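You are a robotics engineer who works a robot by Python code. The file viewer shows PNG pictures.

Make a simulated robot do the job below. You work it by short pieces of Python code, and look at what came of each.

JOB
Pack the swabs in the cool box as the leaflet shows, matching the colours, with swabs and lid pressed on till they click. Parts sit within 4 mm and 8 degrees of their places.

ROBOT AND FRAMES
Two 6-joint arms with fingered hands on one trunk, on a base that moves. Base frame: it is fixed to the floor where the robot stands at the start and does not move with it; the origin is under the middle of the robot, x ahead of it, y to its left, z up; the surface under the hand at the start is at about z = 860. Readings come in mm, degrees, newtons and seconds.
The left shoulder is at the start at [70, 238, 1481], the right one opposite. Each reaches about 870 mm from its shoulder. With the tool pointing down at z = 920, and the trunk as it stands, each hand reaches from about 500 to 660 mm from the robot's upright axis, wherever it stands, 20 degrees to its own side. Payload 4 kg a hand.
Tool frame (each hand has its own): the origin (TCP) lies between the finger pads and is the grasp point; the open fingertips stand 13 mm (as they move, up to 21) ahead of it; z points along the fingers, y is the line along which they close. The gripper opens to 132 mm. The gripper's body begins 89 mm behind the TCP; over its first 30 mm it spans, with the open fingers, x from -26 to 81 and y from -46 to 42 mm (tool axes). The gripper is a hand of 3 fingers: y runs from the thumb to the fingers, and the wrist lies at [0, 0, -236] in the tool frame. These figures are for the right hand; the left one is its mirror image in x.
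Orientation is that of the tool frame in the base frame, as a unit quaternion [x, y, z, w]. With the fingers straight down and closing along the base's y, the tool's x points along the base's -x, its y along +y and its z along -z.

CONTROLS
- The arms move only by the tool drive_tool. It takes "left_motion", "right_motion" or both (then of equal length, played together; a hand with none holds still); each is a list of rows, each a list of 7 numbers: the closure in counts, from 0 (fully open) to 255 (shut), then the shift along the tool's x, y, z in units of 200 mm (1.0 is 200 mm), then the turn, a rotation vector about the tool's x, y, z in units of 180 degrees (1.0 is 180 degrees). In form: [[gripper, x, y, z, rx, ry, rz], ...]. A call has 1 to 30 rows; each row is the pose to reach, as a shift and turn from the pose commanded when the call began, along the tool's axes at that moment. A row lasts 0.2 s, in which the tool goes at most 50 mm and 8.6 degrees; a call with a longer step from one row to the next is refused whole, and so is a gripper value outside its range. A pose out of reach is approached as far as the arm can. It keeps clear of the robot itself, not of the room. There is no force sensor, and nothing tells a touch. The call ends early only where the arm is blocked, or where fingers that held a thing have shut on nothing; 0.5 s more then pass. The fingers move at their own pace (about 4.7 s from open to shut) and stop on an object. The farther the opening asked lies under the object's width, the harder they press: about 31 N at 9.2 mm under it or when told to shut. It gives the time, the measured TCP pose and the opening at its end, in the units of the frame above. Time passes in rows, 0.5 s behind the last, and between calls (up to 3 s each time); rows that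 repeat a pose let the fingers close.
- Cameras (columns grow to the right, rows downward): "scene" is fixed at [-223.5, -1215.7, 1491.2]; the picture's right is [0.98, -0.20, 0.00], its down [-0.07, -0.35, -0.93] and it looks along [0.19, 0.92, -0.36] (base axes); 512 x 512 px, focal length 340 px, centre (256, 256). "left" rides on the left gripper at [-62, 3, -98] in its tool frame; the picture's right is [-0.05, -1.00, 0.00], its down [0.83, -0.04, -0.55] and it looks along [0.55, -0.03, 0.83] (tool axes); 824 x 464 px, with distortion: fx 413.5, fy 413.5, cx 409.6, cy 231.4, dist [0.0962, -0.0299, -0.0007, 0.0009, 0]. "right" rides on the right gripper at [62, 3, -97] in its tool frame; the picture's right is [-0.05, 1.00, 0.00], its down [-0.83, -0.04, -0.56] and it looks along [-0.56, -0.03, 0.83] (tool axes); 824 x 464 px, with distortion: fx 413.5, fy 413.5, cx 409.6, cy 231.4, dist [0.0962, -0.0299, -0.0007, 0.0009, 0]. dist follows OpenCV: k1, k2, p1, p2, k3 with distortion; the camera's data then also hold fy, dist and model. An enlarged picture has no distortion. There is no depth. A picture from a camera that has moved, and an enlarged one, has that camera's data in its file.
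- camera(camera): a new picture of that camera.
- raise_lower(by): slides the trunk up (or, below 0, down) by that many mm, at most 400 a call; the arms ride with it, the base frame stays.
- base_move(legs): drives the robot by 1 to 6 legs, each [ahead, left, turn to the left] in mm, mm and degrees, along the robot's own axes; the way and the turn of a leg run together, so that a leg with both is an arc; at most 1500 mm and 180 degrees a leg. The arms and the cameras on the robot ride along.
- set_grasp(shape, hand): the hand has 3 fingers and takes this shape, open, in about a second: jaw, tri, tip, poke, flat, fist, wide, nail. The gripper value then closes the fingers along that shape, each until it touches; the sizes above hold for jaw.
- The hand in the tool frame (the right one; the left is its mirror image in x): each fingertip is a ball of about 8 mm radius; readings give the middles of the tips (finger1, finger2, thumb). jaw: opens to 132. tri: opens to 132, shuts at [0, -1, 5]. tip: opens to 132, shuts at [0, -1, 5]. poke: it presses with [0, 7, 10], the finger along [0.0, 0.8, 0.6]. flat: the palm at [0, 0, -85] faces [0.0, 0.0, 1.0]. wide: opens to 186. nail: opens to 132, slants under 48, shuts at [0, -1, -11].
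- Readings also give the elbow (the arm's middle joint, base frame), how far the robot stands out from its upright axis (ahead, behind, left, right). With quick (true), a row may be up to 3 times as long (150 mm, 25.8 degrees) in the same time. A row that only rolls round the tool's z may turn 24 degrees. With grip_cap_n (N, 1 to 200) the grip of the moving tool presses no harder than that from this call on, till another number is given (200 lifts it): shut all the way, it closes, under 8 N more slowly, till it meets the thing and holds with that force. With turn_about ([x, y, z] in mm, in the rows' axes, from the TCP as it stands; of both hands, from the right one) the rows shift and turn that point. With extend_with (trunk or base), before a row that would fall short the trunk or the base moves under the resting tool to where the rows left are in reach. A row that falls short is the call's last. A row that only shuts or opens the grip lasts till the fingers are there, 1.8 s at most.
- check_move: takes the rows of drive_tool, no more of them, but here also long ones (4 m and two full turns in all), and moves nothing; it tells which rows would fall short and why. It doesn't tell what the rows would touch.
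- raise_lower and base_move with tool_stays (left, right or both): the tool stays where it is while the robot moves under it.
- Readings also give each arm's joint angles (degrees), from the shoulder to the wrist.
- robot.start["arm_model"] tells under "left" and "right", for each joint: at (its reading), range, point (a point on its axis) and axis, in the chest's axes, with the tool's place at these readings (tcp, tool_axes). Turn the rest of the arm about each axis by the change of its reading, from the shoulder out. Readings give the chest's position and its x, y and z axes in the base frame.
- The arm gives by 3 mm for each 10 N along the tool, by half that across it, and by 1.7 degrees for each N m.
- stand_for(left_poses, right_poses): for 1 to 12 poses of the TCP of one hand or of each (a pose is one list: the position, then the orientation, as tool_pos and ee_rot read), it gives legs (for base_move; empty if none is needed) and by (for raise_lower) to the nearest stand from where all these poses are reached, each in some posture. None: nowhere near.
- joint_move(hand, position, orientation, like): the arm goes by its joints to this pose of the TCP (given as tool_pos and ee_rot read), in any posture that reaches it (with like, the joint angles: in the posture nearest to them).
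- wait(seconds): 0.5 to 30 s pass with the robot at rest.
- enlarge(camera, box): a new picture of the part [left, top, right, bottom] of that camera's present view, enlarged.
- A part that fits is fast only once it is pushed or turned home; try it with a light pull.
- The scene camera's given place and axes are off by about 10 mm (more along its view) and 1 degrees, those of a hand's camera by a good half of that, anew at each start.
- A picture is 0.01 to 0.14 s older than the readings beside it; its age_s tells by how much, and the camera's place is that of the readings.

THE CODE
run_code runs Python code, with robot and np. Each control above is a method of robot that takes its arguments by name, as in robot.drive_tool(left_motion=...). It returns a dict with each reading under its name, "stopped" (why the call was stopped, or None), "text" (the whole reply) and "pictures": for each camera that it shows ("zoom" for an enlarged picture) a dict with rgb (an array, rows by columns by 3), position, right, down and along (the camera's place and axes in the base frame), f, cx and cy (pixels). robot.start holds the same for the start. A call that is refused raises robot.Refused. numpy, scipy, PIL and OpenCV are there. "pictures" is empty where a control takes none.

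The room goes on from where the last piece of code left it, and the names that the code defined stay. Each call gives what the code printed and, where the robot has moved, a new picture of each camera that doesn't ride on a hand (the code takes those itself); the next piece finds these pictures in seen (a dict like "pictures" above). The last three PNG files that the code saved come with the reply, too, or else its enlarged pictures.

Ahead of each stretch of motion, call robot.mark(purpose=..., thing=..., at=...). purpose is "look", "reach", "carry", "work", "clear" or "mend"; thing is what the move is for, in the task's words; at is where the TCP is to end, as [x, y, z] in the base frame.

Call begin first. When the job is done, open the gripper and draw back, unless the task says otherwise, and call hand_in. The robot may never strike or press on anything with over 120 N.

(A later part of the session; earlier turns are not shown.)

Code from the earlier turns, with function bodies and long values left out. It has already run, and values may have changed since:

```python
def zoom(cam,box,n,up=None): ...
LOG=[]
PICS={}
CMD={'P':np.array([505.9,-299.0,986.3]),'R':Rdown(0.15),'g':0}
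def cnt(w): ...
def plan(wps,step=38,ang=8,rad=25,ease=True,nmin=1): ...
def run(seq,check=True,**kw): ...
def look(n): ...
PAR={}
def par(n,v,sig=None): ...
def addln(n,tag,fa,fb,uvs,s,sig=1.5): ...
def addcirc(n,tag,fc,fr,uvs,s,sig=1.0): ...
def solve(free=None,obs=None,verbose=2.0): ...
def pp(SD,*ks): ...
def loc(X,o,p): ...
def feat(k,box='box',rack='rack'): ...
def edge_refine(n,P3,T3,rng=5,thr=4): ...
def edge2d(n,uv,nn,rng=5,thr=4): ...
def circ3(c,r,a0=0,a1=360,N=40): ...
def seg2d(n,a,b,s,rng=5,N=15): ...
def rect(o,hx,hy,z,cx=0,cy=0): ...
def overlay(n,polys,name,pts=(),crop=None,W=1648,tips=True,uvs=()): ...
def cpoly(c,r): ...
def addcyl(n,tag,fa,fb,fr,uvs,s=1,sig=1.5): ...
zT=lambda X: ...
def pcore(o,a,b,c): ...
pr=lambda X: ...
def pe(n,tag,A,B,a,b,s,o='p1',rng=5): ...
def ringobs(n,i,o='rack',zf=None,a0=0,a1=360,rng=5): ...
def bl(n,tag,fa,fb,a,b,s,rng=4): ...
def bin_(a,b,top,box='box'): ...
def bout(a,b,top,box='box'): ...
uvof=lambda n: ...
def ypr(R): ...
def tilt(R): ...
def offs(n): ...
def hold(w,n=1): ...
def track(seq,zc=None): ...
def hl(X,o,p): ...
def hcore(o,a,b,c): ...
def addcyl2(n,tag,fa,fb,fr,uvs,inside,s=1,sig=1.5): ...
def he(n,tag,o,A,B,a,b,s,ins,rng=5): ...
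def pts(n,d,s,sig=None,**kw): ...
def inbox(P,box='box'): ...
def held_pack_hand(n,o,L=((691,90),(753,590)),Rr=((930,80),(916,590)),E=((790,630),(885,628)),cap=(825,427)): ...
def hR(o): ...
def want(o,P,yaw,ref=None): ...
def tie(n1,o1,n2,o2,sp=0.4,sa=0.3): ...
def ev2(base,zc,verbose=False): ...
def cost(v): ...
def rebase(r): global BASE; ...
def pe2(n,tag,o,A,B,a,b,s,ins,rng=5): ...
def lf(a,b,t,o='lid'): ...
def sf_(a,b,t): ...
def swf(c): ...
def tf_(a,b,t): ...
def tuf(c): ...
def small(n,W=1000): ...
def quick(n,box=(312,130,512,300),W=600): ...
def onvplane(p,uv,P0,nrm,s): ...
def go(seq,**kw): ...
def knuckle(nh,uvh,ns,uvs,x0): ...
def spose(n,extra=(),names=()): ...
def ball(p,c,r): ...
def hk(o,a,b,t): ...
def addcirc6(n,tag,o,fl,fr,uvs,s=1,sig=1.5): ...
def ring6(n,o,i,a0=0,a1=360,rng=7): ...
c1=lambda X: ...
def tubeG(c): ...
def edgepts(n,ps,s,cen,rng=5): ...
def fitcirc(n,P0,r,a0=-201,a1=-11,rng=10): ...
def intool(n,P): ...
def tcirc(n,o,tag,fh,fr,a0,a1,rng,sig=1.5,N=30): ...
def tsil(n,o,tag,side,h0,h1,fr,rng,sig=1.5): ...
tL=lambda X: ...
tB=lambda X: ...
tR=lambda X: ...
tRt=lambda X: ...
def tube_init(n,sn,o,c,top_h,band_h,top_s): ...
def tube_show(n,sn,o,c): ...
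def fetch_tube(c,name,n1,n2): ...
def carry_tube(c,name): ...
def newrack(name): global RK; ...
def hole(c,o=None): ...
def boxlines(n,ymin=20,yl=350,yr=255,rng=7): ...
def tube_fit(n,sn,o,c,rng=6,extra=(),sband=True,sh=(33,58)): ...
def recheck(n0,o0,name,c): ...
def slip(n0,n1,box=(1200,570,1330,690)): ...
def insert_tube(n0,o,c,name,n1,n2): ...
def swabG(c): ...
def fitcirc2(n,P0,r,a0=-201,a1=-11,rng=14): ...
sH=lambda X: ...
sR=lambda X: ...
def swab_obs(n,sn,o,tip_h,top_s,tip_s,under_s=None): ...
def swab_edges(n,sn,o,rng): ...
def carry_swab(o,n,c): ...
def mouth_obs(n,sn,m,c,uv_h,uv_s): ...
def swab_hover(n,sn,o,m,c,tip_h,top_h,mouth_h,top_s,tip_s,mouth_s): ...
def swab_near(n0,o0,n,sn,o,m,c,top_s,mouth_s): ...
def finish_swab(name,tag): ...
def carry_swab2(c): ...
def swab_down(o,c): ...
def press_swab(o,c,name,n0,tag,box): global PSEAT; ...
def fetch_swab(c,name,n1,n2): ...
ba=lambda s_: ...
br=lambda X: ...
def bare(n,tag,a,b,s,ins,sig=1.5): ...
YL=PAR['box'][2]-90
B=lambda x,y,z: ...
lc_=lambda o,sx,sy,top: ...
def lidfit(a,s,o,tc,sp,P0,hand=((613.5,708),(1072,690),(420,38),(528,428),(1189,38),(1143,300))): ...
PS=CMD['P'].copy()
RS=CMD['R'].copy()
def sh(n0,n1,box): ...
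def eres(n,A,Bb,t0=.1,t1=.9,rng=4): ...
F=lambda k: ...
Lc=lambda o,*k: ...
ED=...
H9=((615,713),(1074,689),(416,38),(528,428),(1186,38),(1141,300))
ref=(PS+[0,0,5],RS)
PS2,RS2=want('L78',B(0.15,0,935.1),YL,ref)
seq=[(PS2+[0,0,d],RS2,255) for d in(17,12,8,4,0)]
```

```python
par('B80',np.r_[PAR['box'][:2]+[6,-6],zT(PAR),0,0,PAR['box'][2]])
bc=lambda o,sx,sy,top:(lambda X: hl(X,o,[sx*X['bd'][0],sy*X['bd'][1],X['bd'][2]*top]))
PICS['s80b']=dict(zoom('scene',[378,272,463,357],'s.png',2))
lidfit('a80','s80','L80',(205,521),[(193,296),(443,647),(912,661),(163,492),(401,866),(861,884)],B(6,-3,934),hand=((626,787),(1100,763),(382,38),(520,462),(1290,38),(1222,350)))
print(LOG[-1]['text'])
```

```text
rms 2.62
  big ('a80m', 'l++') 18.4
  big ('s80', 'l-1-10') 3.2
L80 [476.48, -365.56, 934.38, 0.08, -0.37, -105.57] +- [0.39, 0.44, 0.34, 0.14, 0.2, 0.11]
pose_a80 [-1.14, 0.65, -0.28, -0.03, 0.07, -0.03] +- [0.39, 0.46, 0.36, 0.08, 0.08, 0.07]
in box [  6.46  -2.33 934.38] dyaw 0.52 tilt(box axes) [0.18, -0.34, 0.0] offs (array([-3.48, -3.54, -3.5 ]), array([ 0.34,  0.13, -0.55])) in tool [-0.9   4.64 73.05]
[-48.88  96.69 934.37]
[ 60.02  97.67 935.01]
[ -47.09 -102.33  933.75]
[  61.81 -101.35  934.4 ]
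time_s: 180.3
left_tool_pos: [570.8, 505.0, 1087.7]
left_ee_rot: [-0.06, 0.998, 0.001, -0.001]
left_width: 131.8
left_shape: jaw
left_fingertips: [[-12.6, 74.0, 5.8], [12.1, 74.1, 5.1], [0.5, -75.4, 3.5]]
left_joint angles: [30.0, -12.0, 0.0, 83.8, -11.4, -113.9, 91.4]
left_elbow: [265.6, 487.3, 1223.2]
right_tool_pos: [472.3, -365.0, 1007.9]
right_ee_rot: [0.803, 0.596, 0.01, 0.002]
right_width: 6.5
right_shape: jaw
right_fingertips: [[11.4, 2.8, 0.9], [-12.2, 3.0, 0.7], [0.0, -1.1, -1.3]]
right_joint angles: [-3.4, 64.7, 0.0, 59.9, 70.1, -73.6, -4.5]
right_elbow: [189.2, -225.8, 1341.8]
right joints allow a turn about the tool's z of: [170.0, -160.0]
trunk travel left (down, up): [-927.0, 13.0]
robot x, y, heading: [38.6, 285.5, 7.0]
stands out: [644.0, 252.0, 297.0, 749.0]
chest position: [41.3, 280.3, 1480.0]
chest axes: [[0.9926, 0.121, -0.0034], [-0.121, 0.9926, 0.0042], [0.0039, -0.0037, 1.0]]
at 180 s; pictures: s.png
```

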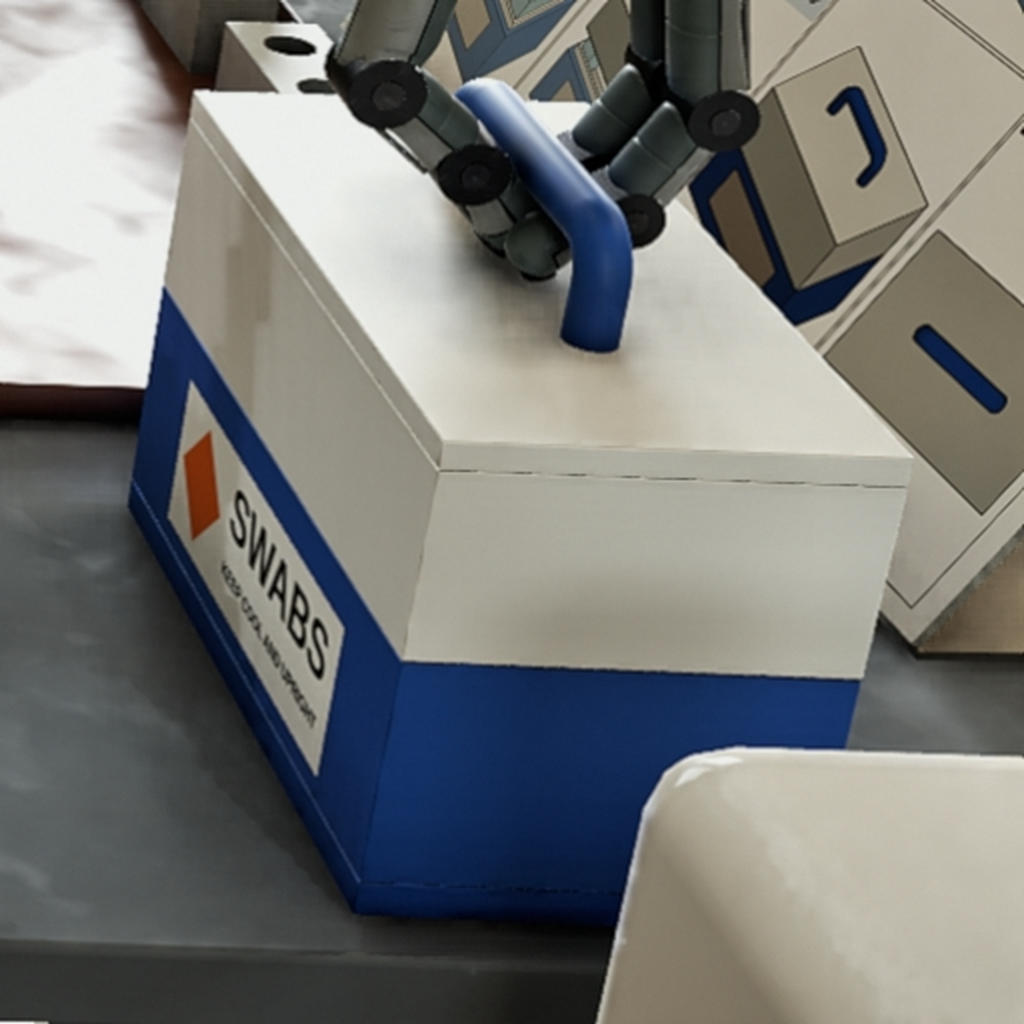

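```python
for r_ in LOG[-40:]:
    if r_.get('right_shape')=='jaw' and 20<r_['right_width']<60: print(r_['right_width'],r_['right_fingertips'])
P0=CMD['P'].copy(); R0=CMD['R'].copy(); ey=R0[:,1]*[1,1,0]
robot.mark(purpose='clear',thing='lid',at=[float(v) for v in B(40,40,1090)])
seq=[(P0,R0,cnt(14))]+[(P0+ey*s+[0,0,d],R0,cnt(42)) for s,d in((1,2),(2,4),(3,5.5),(3.8,7),(4.3,8))]
r=run(seq)
look('a81'); small('a81',824)
PICS['s81b']=dict(zoom('scene',[378,272,463,357],'s.png',2))
for nm,bx in(('label',(170,400,340,760)),('far top',(180,80,220,130)),('near top',(410,420,480,490)),('right seam',(830,650,880,710)),('bottom',(330,860,400,930))): print(nm,sh('s80b','s81b',bx))
```

```text
33.6 [[11.5, 24.4, 5.7], [-12.6, 24.8, 5.0], [-0.5, -26.6, 4.2]]
26.4 [[13.0, 22.0, 6.1], [-11.7, 22.2, 5.2], [-0.5, -23.1, 3.8]]
28.6 [[11.9, 21.4, 4.4], [-11.4, 22.2, 4.7], [0.1, -23.4, 3.3]]
34.2 [[13.0, 25.0, 4.6], [-11.7, 25.2, 5.1], [-0.2, -25.6, 4.2]]
28.3 [[12.6, 21.3, 4.6], [-12.1, 22.5, 5.0], [-0.1, -22.6, 3.4]]
27.5 [[12.1, 21.3, 5.4], [-12.0, 21.4, 5.5], [-0.4, -22.7, 4.0]]
33.0 [[12.6, 24.5, 5.4], [-11.9, 24.9, 5.6], [0.5, -26.4, 4.2]]
28.4 [[11.8, 22.1, 5.3], [-11.7, 21.7, 4.8], [0.1, -23.1, 3.7]]
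29.1 [[12.4, 21.5, 5.0], [-11.5, 21.8, 4.8], [-0.4, -21.5, 4.0]]
39.0 [[11.7, 26.8, 4.9], [-11.9, 26.7, 4.9], [0.0, -28.3, 4.5]]
26.0 [[12.1, 21.2, 5.4], [-12.5, 21.1, 4.3], [-0.4, -21.6, 3.7]]
t 182.7 stop None pos [476.4, -362.9, 1019.0] yaw/p/r [-106.67, -1.29, 0.39] w 42.0 q [-2.1, 65.0, 0.0, 59.9, 69.7, -74.7, -4.5] tips [[11.9, 28.7, 5.6], [-11.1, 29.5, 5.9], [0.6, -29.3, 3.6]] chest [40.7, 283.0, 1481.2] base [38.5, 285.6, 7.0]
  rows 6 cmd [ 478.62 -361.64 1018.86] read-cmd [-2.22 -1.26  0.14]
label [-3.8  -1.68]
far top [-4.82 -0.78]
near top [-3.22 -2.39]
right seam [-3.67 -2.39]
bottom [-2.43 -1.37]
at 183 s; pictures: scene, a81.png, s.png
```

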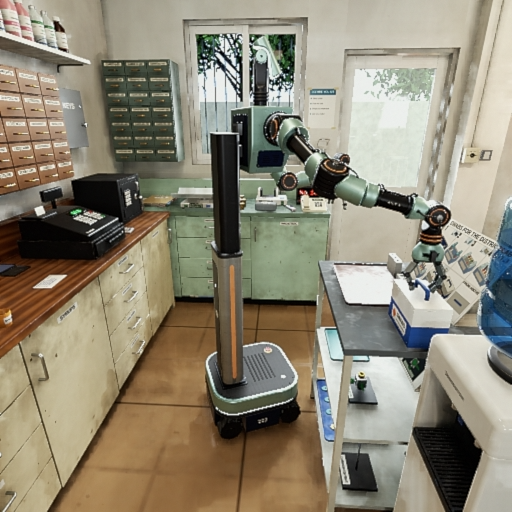

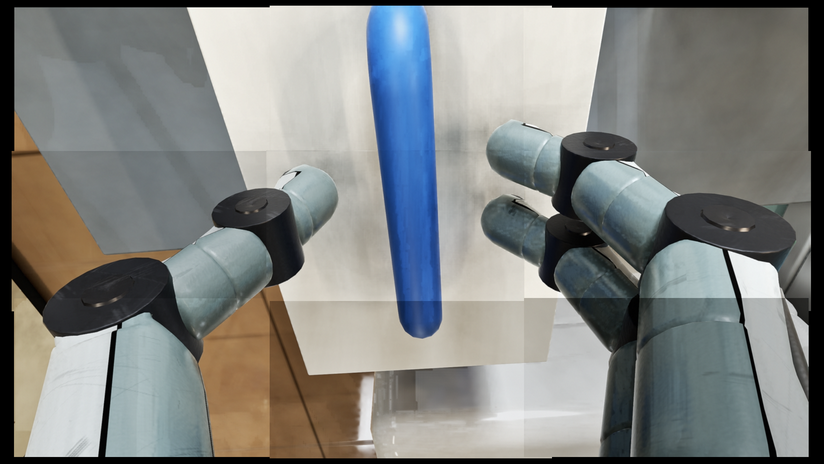

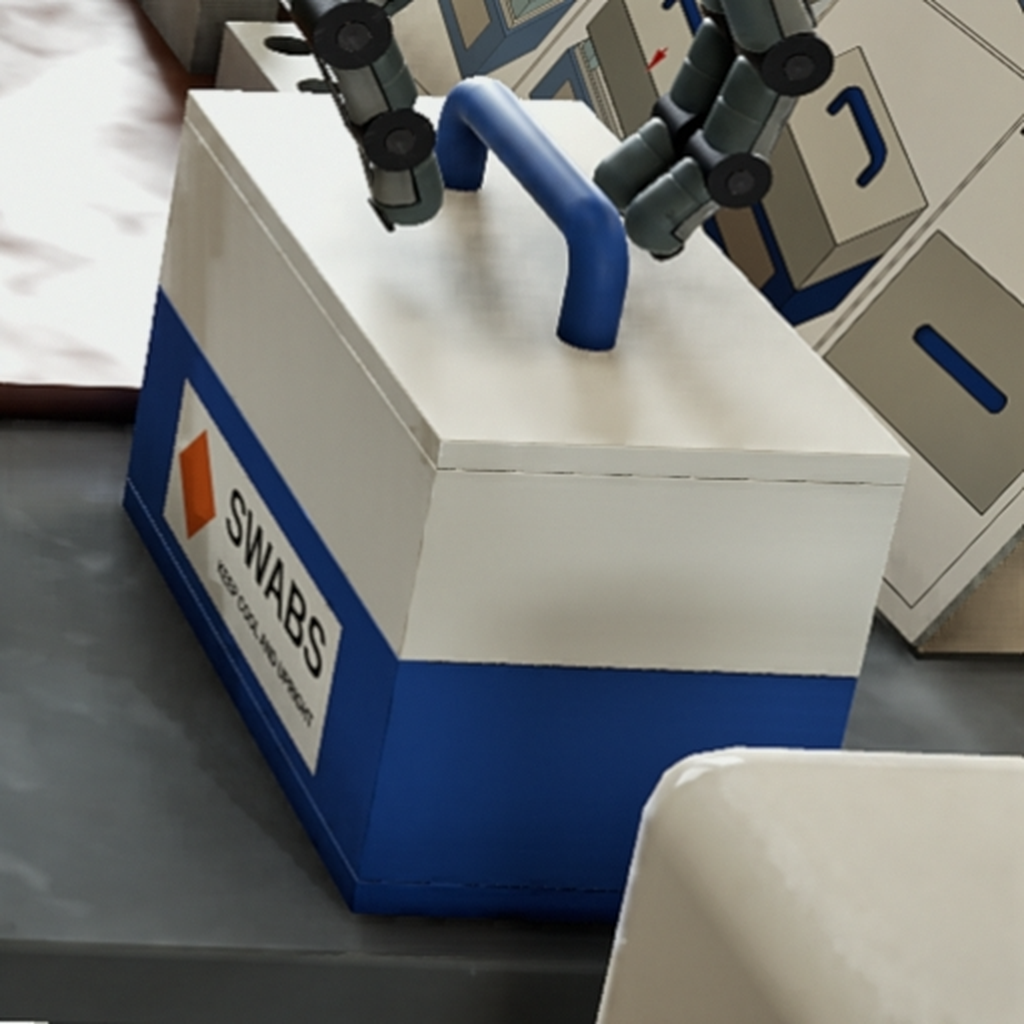

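```python
seq=plan([(CMD['P']+[0,0,38],CMD['R'],70,22),(B(42,45,1120),CMD['R'],80,32)],rad=16)
track(seq)
robot.mark(purpose='clear',thing='lid',at=[float(v) for v in B(42,45,1120)])
r=go(seq)
look('a82')
PICS['s82']=dict(zoom('scene',[310,190,490,370],'s.png',2))
PICS['s82b']=dict(zoom('scene',[378,272,463,357],'z.png',2))
for nm,bx in(('label',(170,400,340,760)),('near top',(410,420,480,490)),('right seam',(830,650,880,710))): print(nm,sh('s81b','s82b',bx))
```

```text
[ 478.62 -361.64 1029.98] [ -3.29  66.8   61.4   71.4  -75.33  -3.76] 0.0
[ 479.13 -361.28 1048.47] [ -6.11  70.38  64.05  75.32 -75.13  -1.94] 0.0
[ 487.47 -355.42 1069.26] [ -6.    72.58  66.41  76.76 -76.68   0.19] 0.0
[ 501.98 -345.22 1089.55] [ -1.94  72.2   68.    74.53 -80.7    2.11] 0.0
[ 516.48 -335.03 1109.85] [  3.22  70.93  69.09  71.39 -85.41   3.52] 0.0
[ 523.74 -329.93 1120.  ] [  6.11  70.    69.45  69.52 -87.94   4.03] 0.0
t 184.5 stop None pos [521.4, -331.9, 1118.8] yaw/p/r [-106.83, -1.19, 0.31] w 78.7 q [5.3, 70.6, 0.0, 69.8, 70.5, -87.1, 4.6] tips [[11.9, 48.4, 4.7], [-12.1, 47.4, 4.7], [0.0, -48.8, 3.5]] chest [40.7, 282.9, 1481.2] base [38.5, 285.6, 7.0]
  rows 6 cmd [ 523.74 -329.93 1120.  ] read-cmd [-2.34 -1.97 -1.2 ]
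label [0. 0.]
near top [0.04 0.01]
right seam [-0.01 -0.01]
at 184 s; pictures: scene, a82.png, s.png, z.png
```

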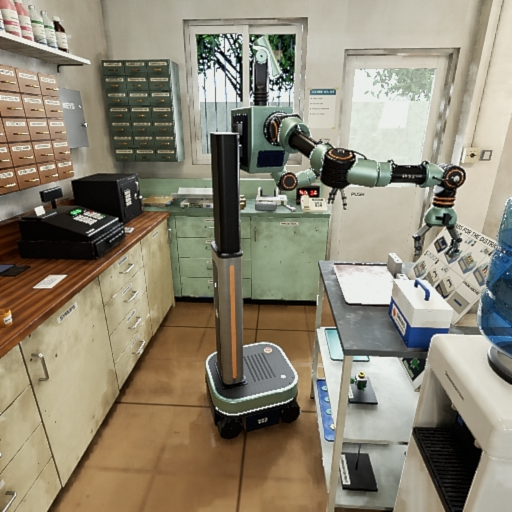

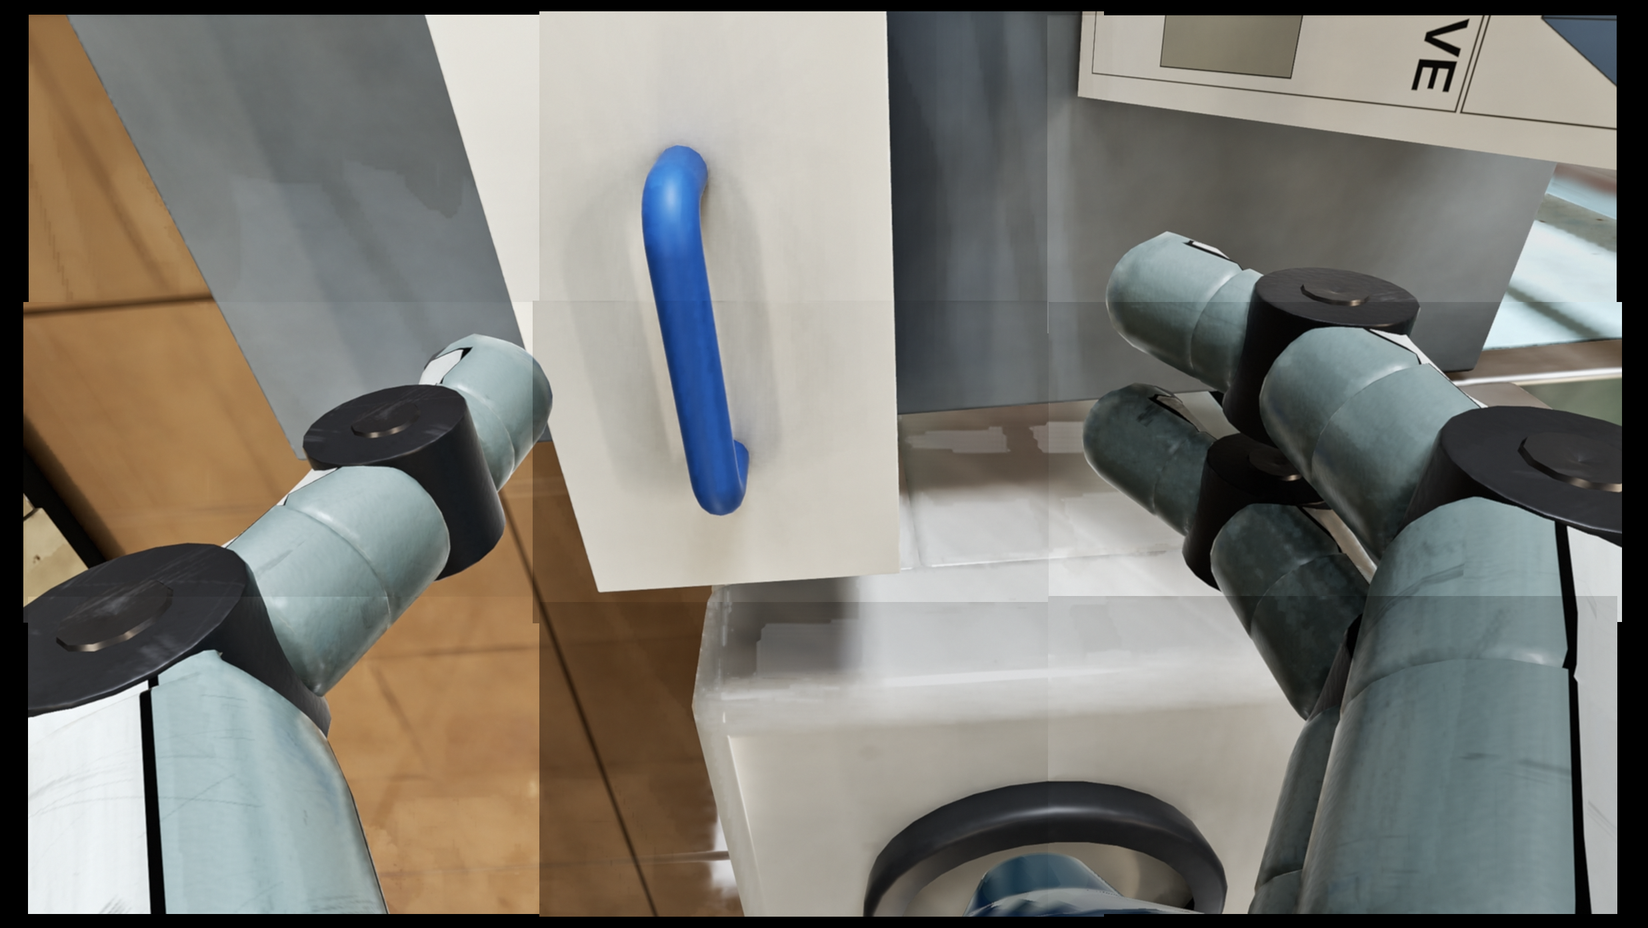

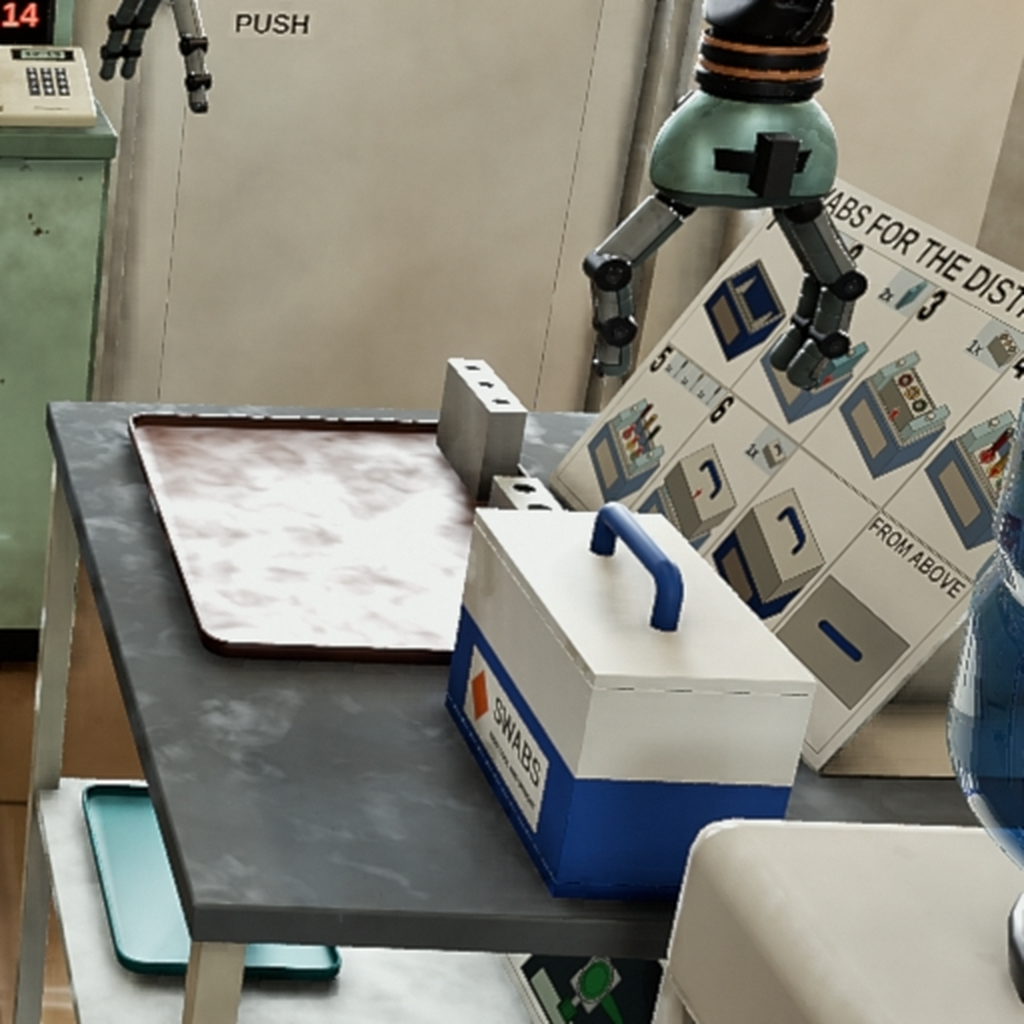

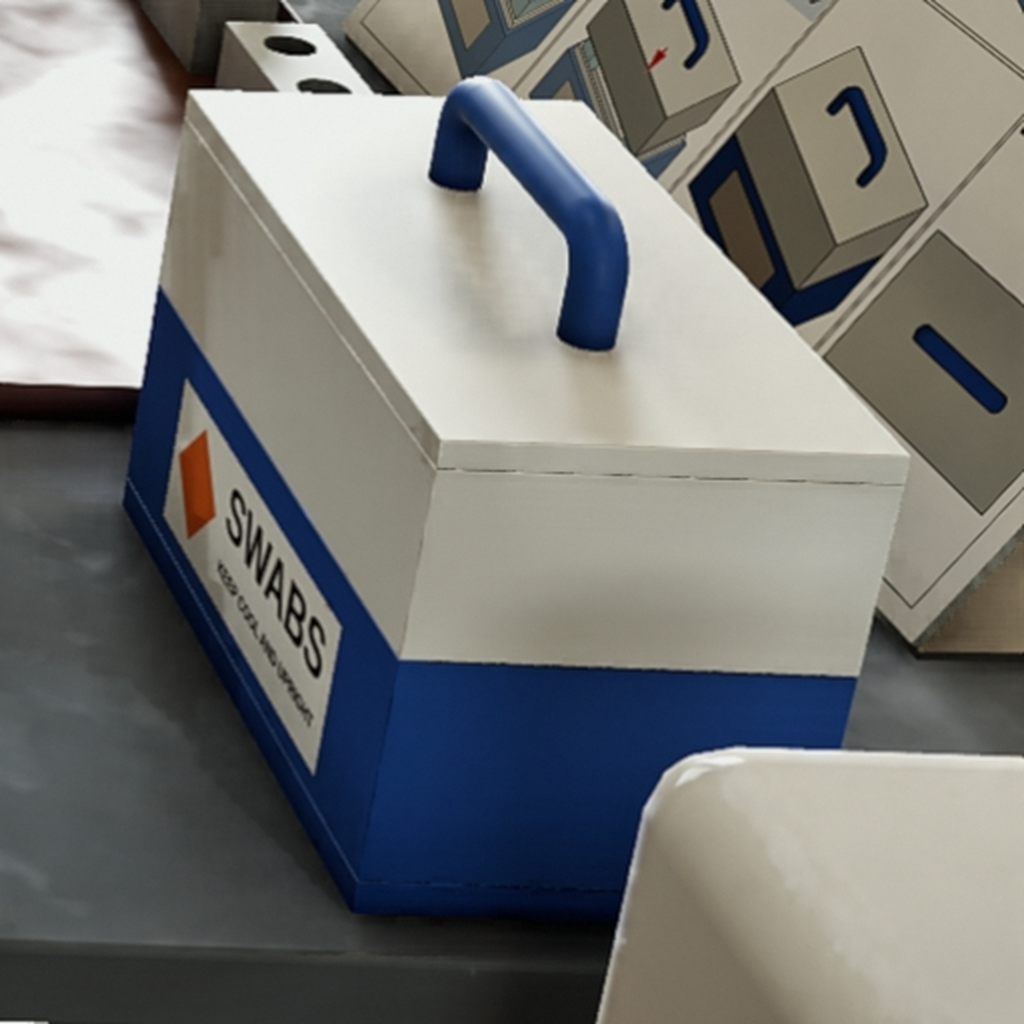

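Request:
hand_in()

```text
Handed in.
```

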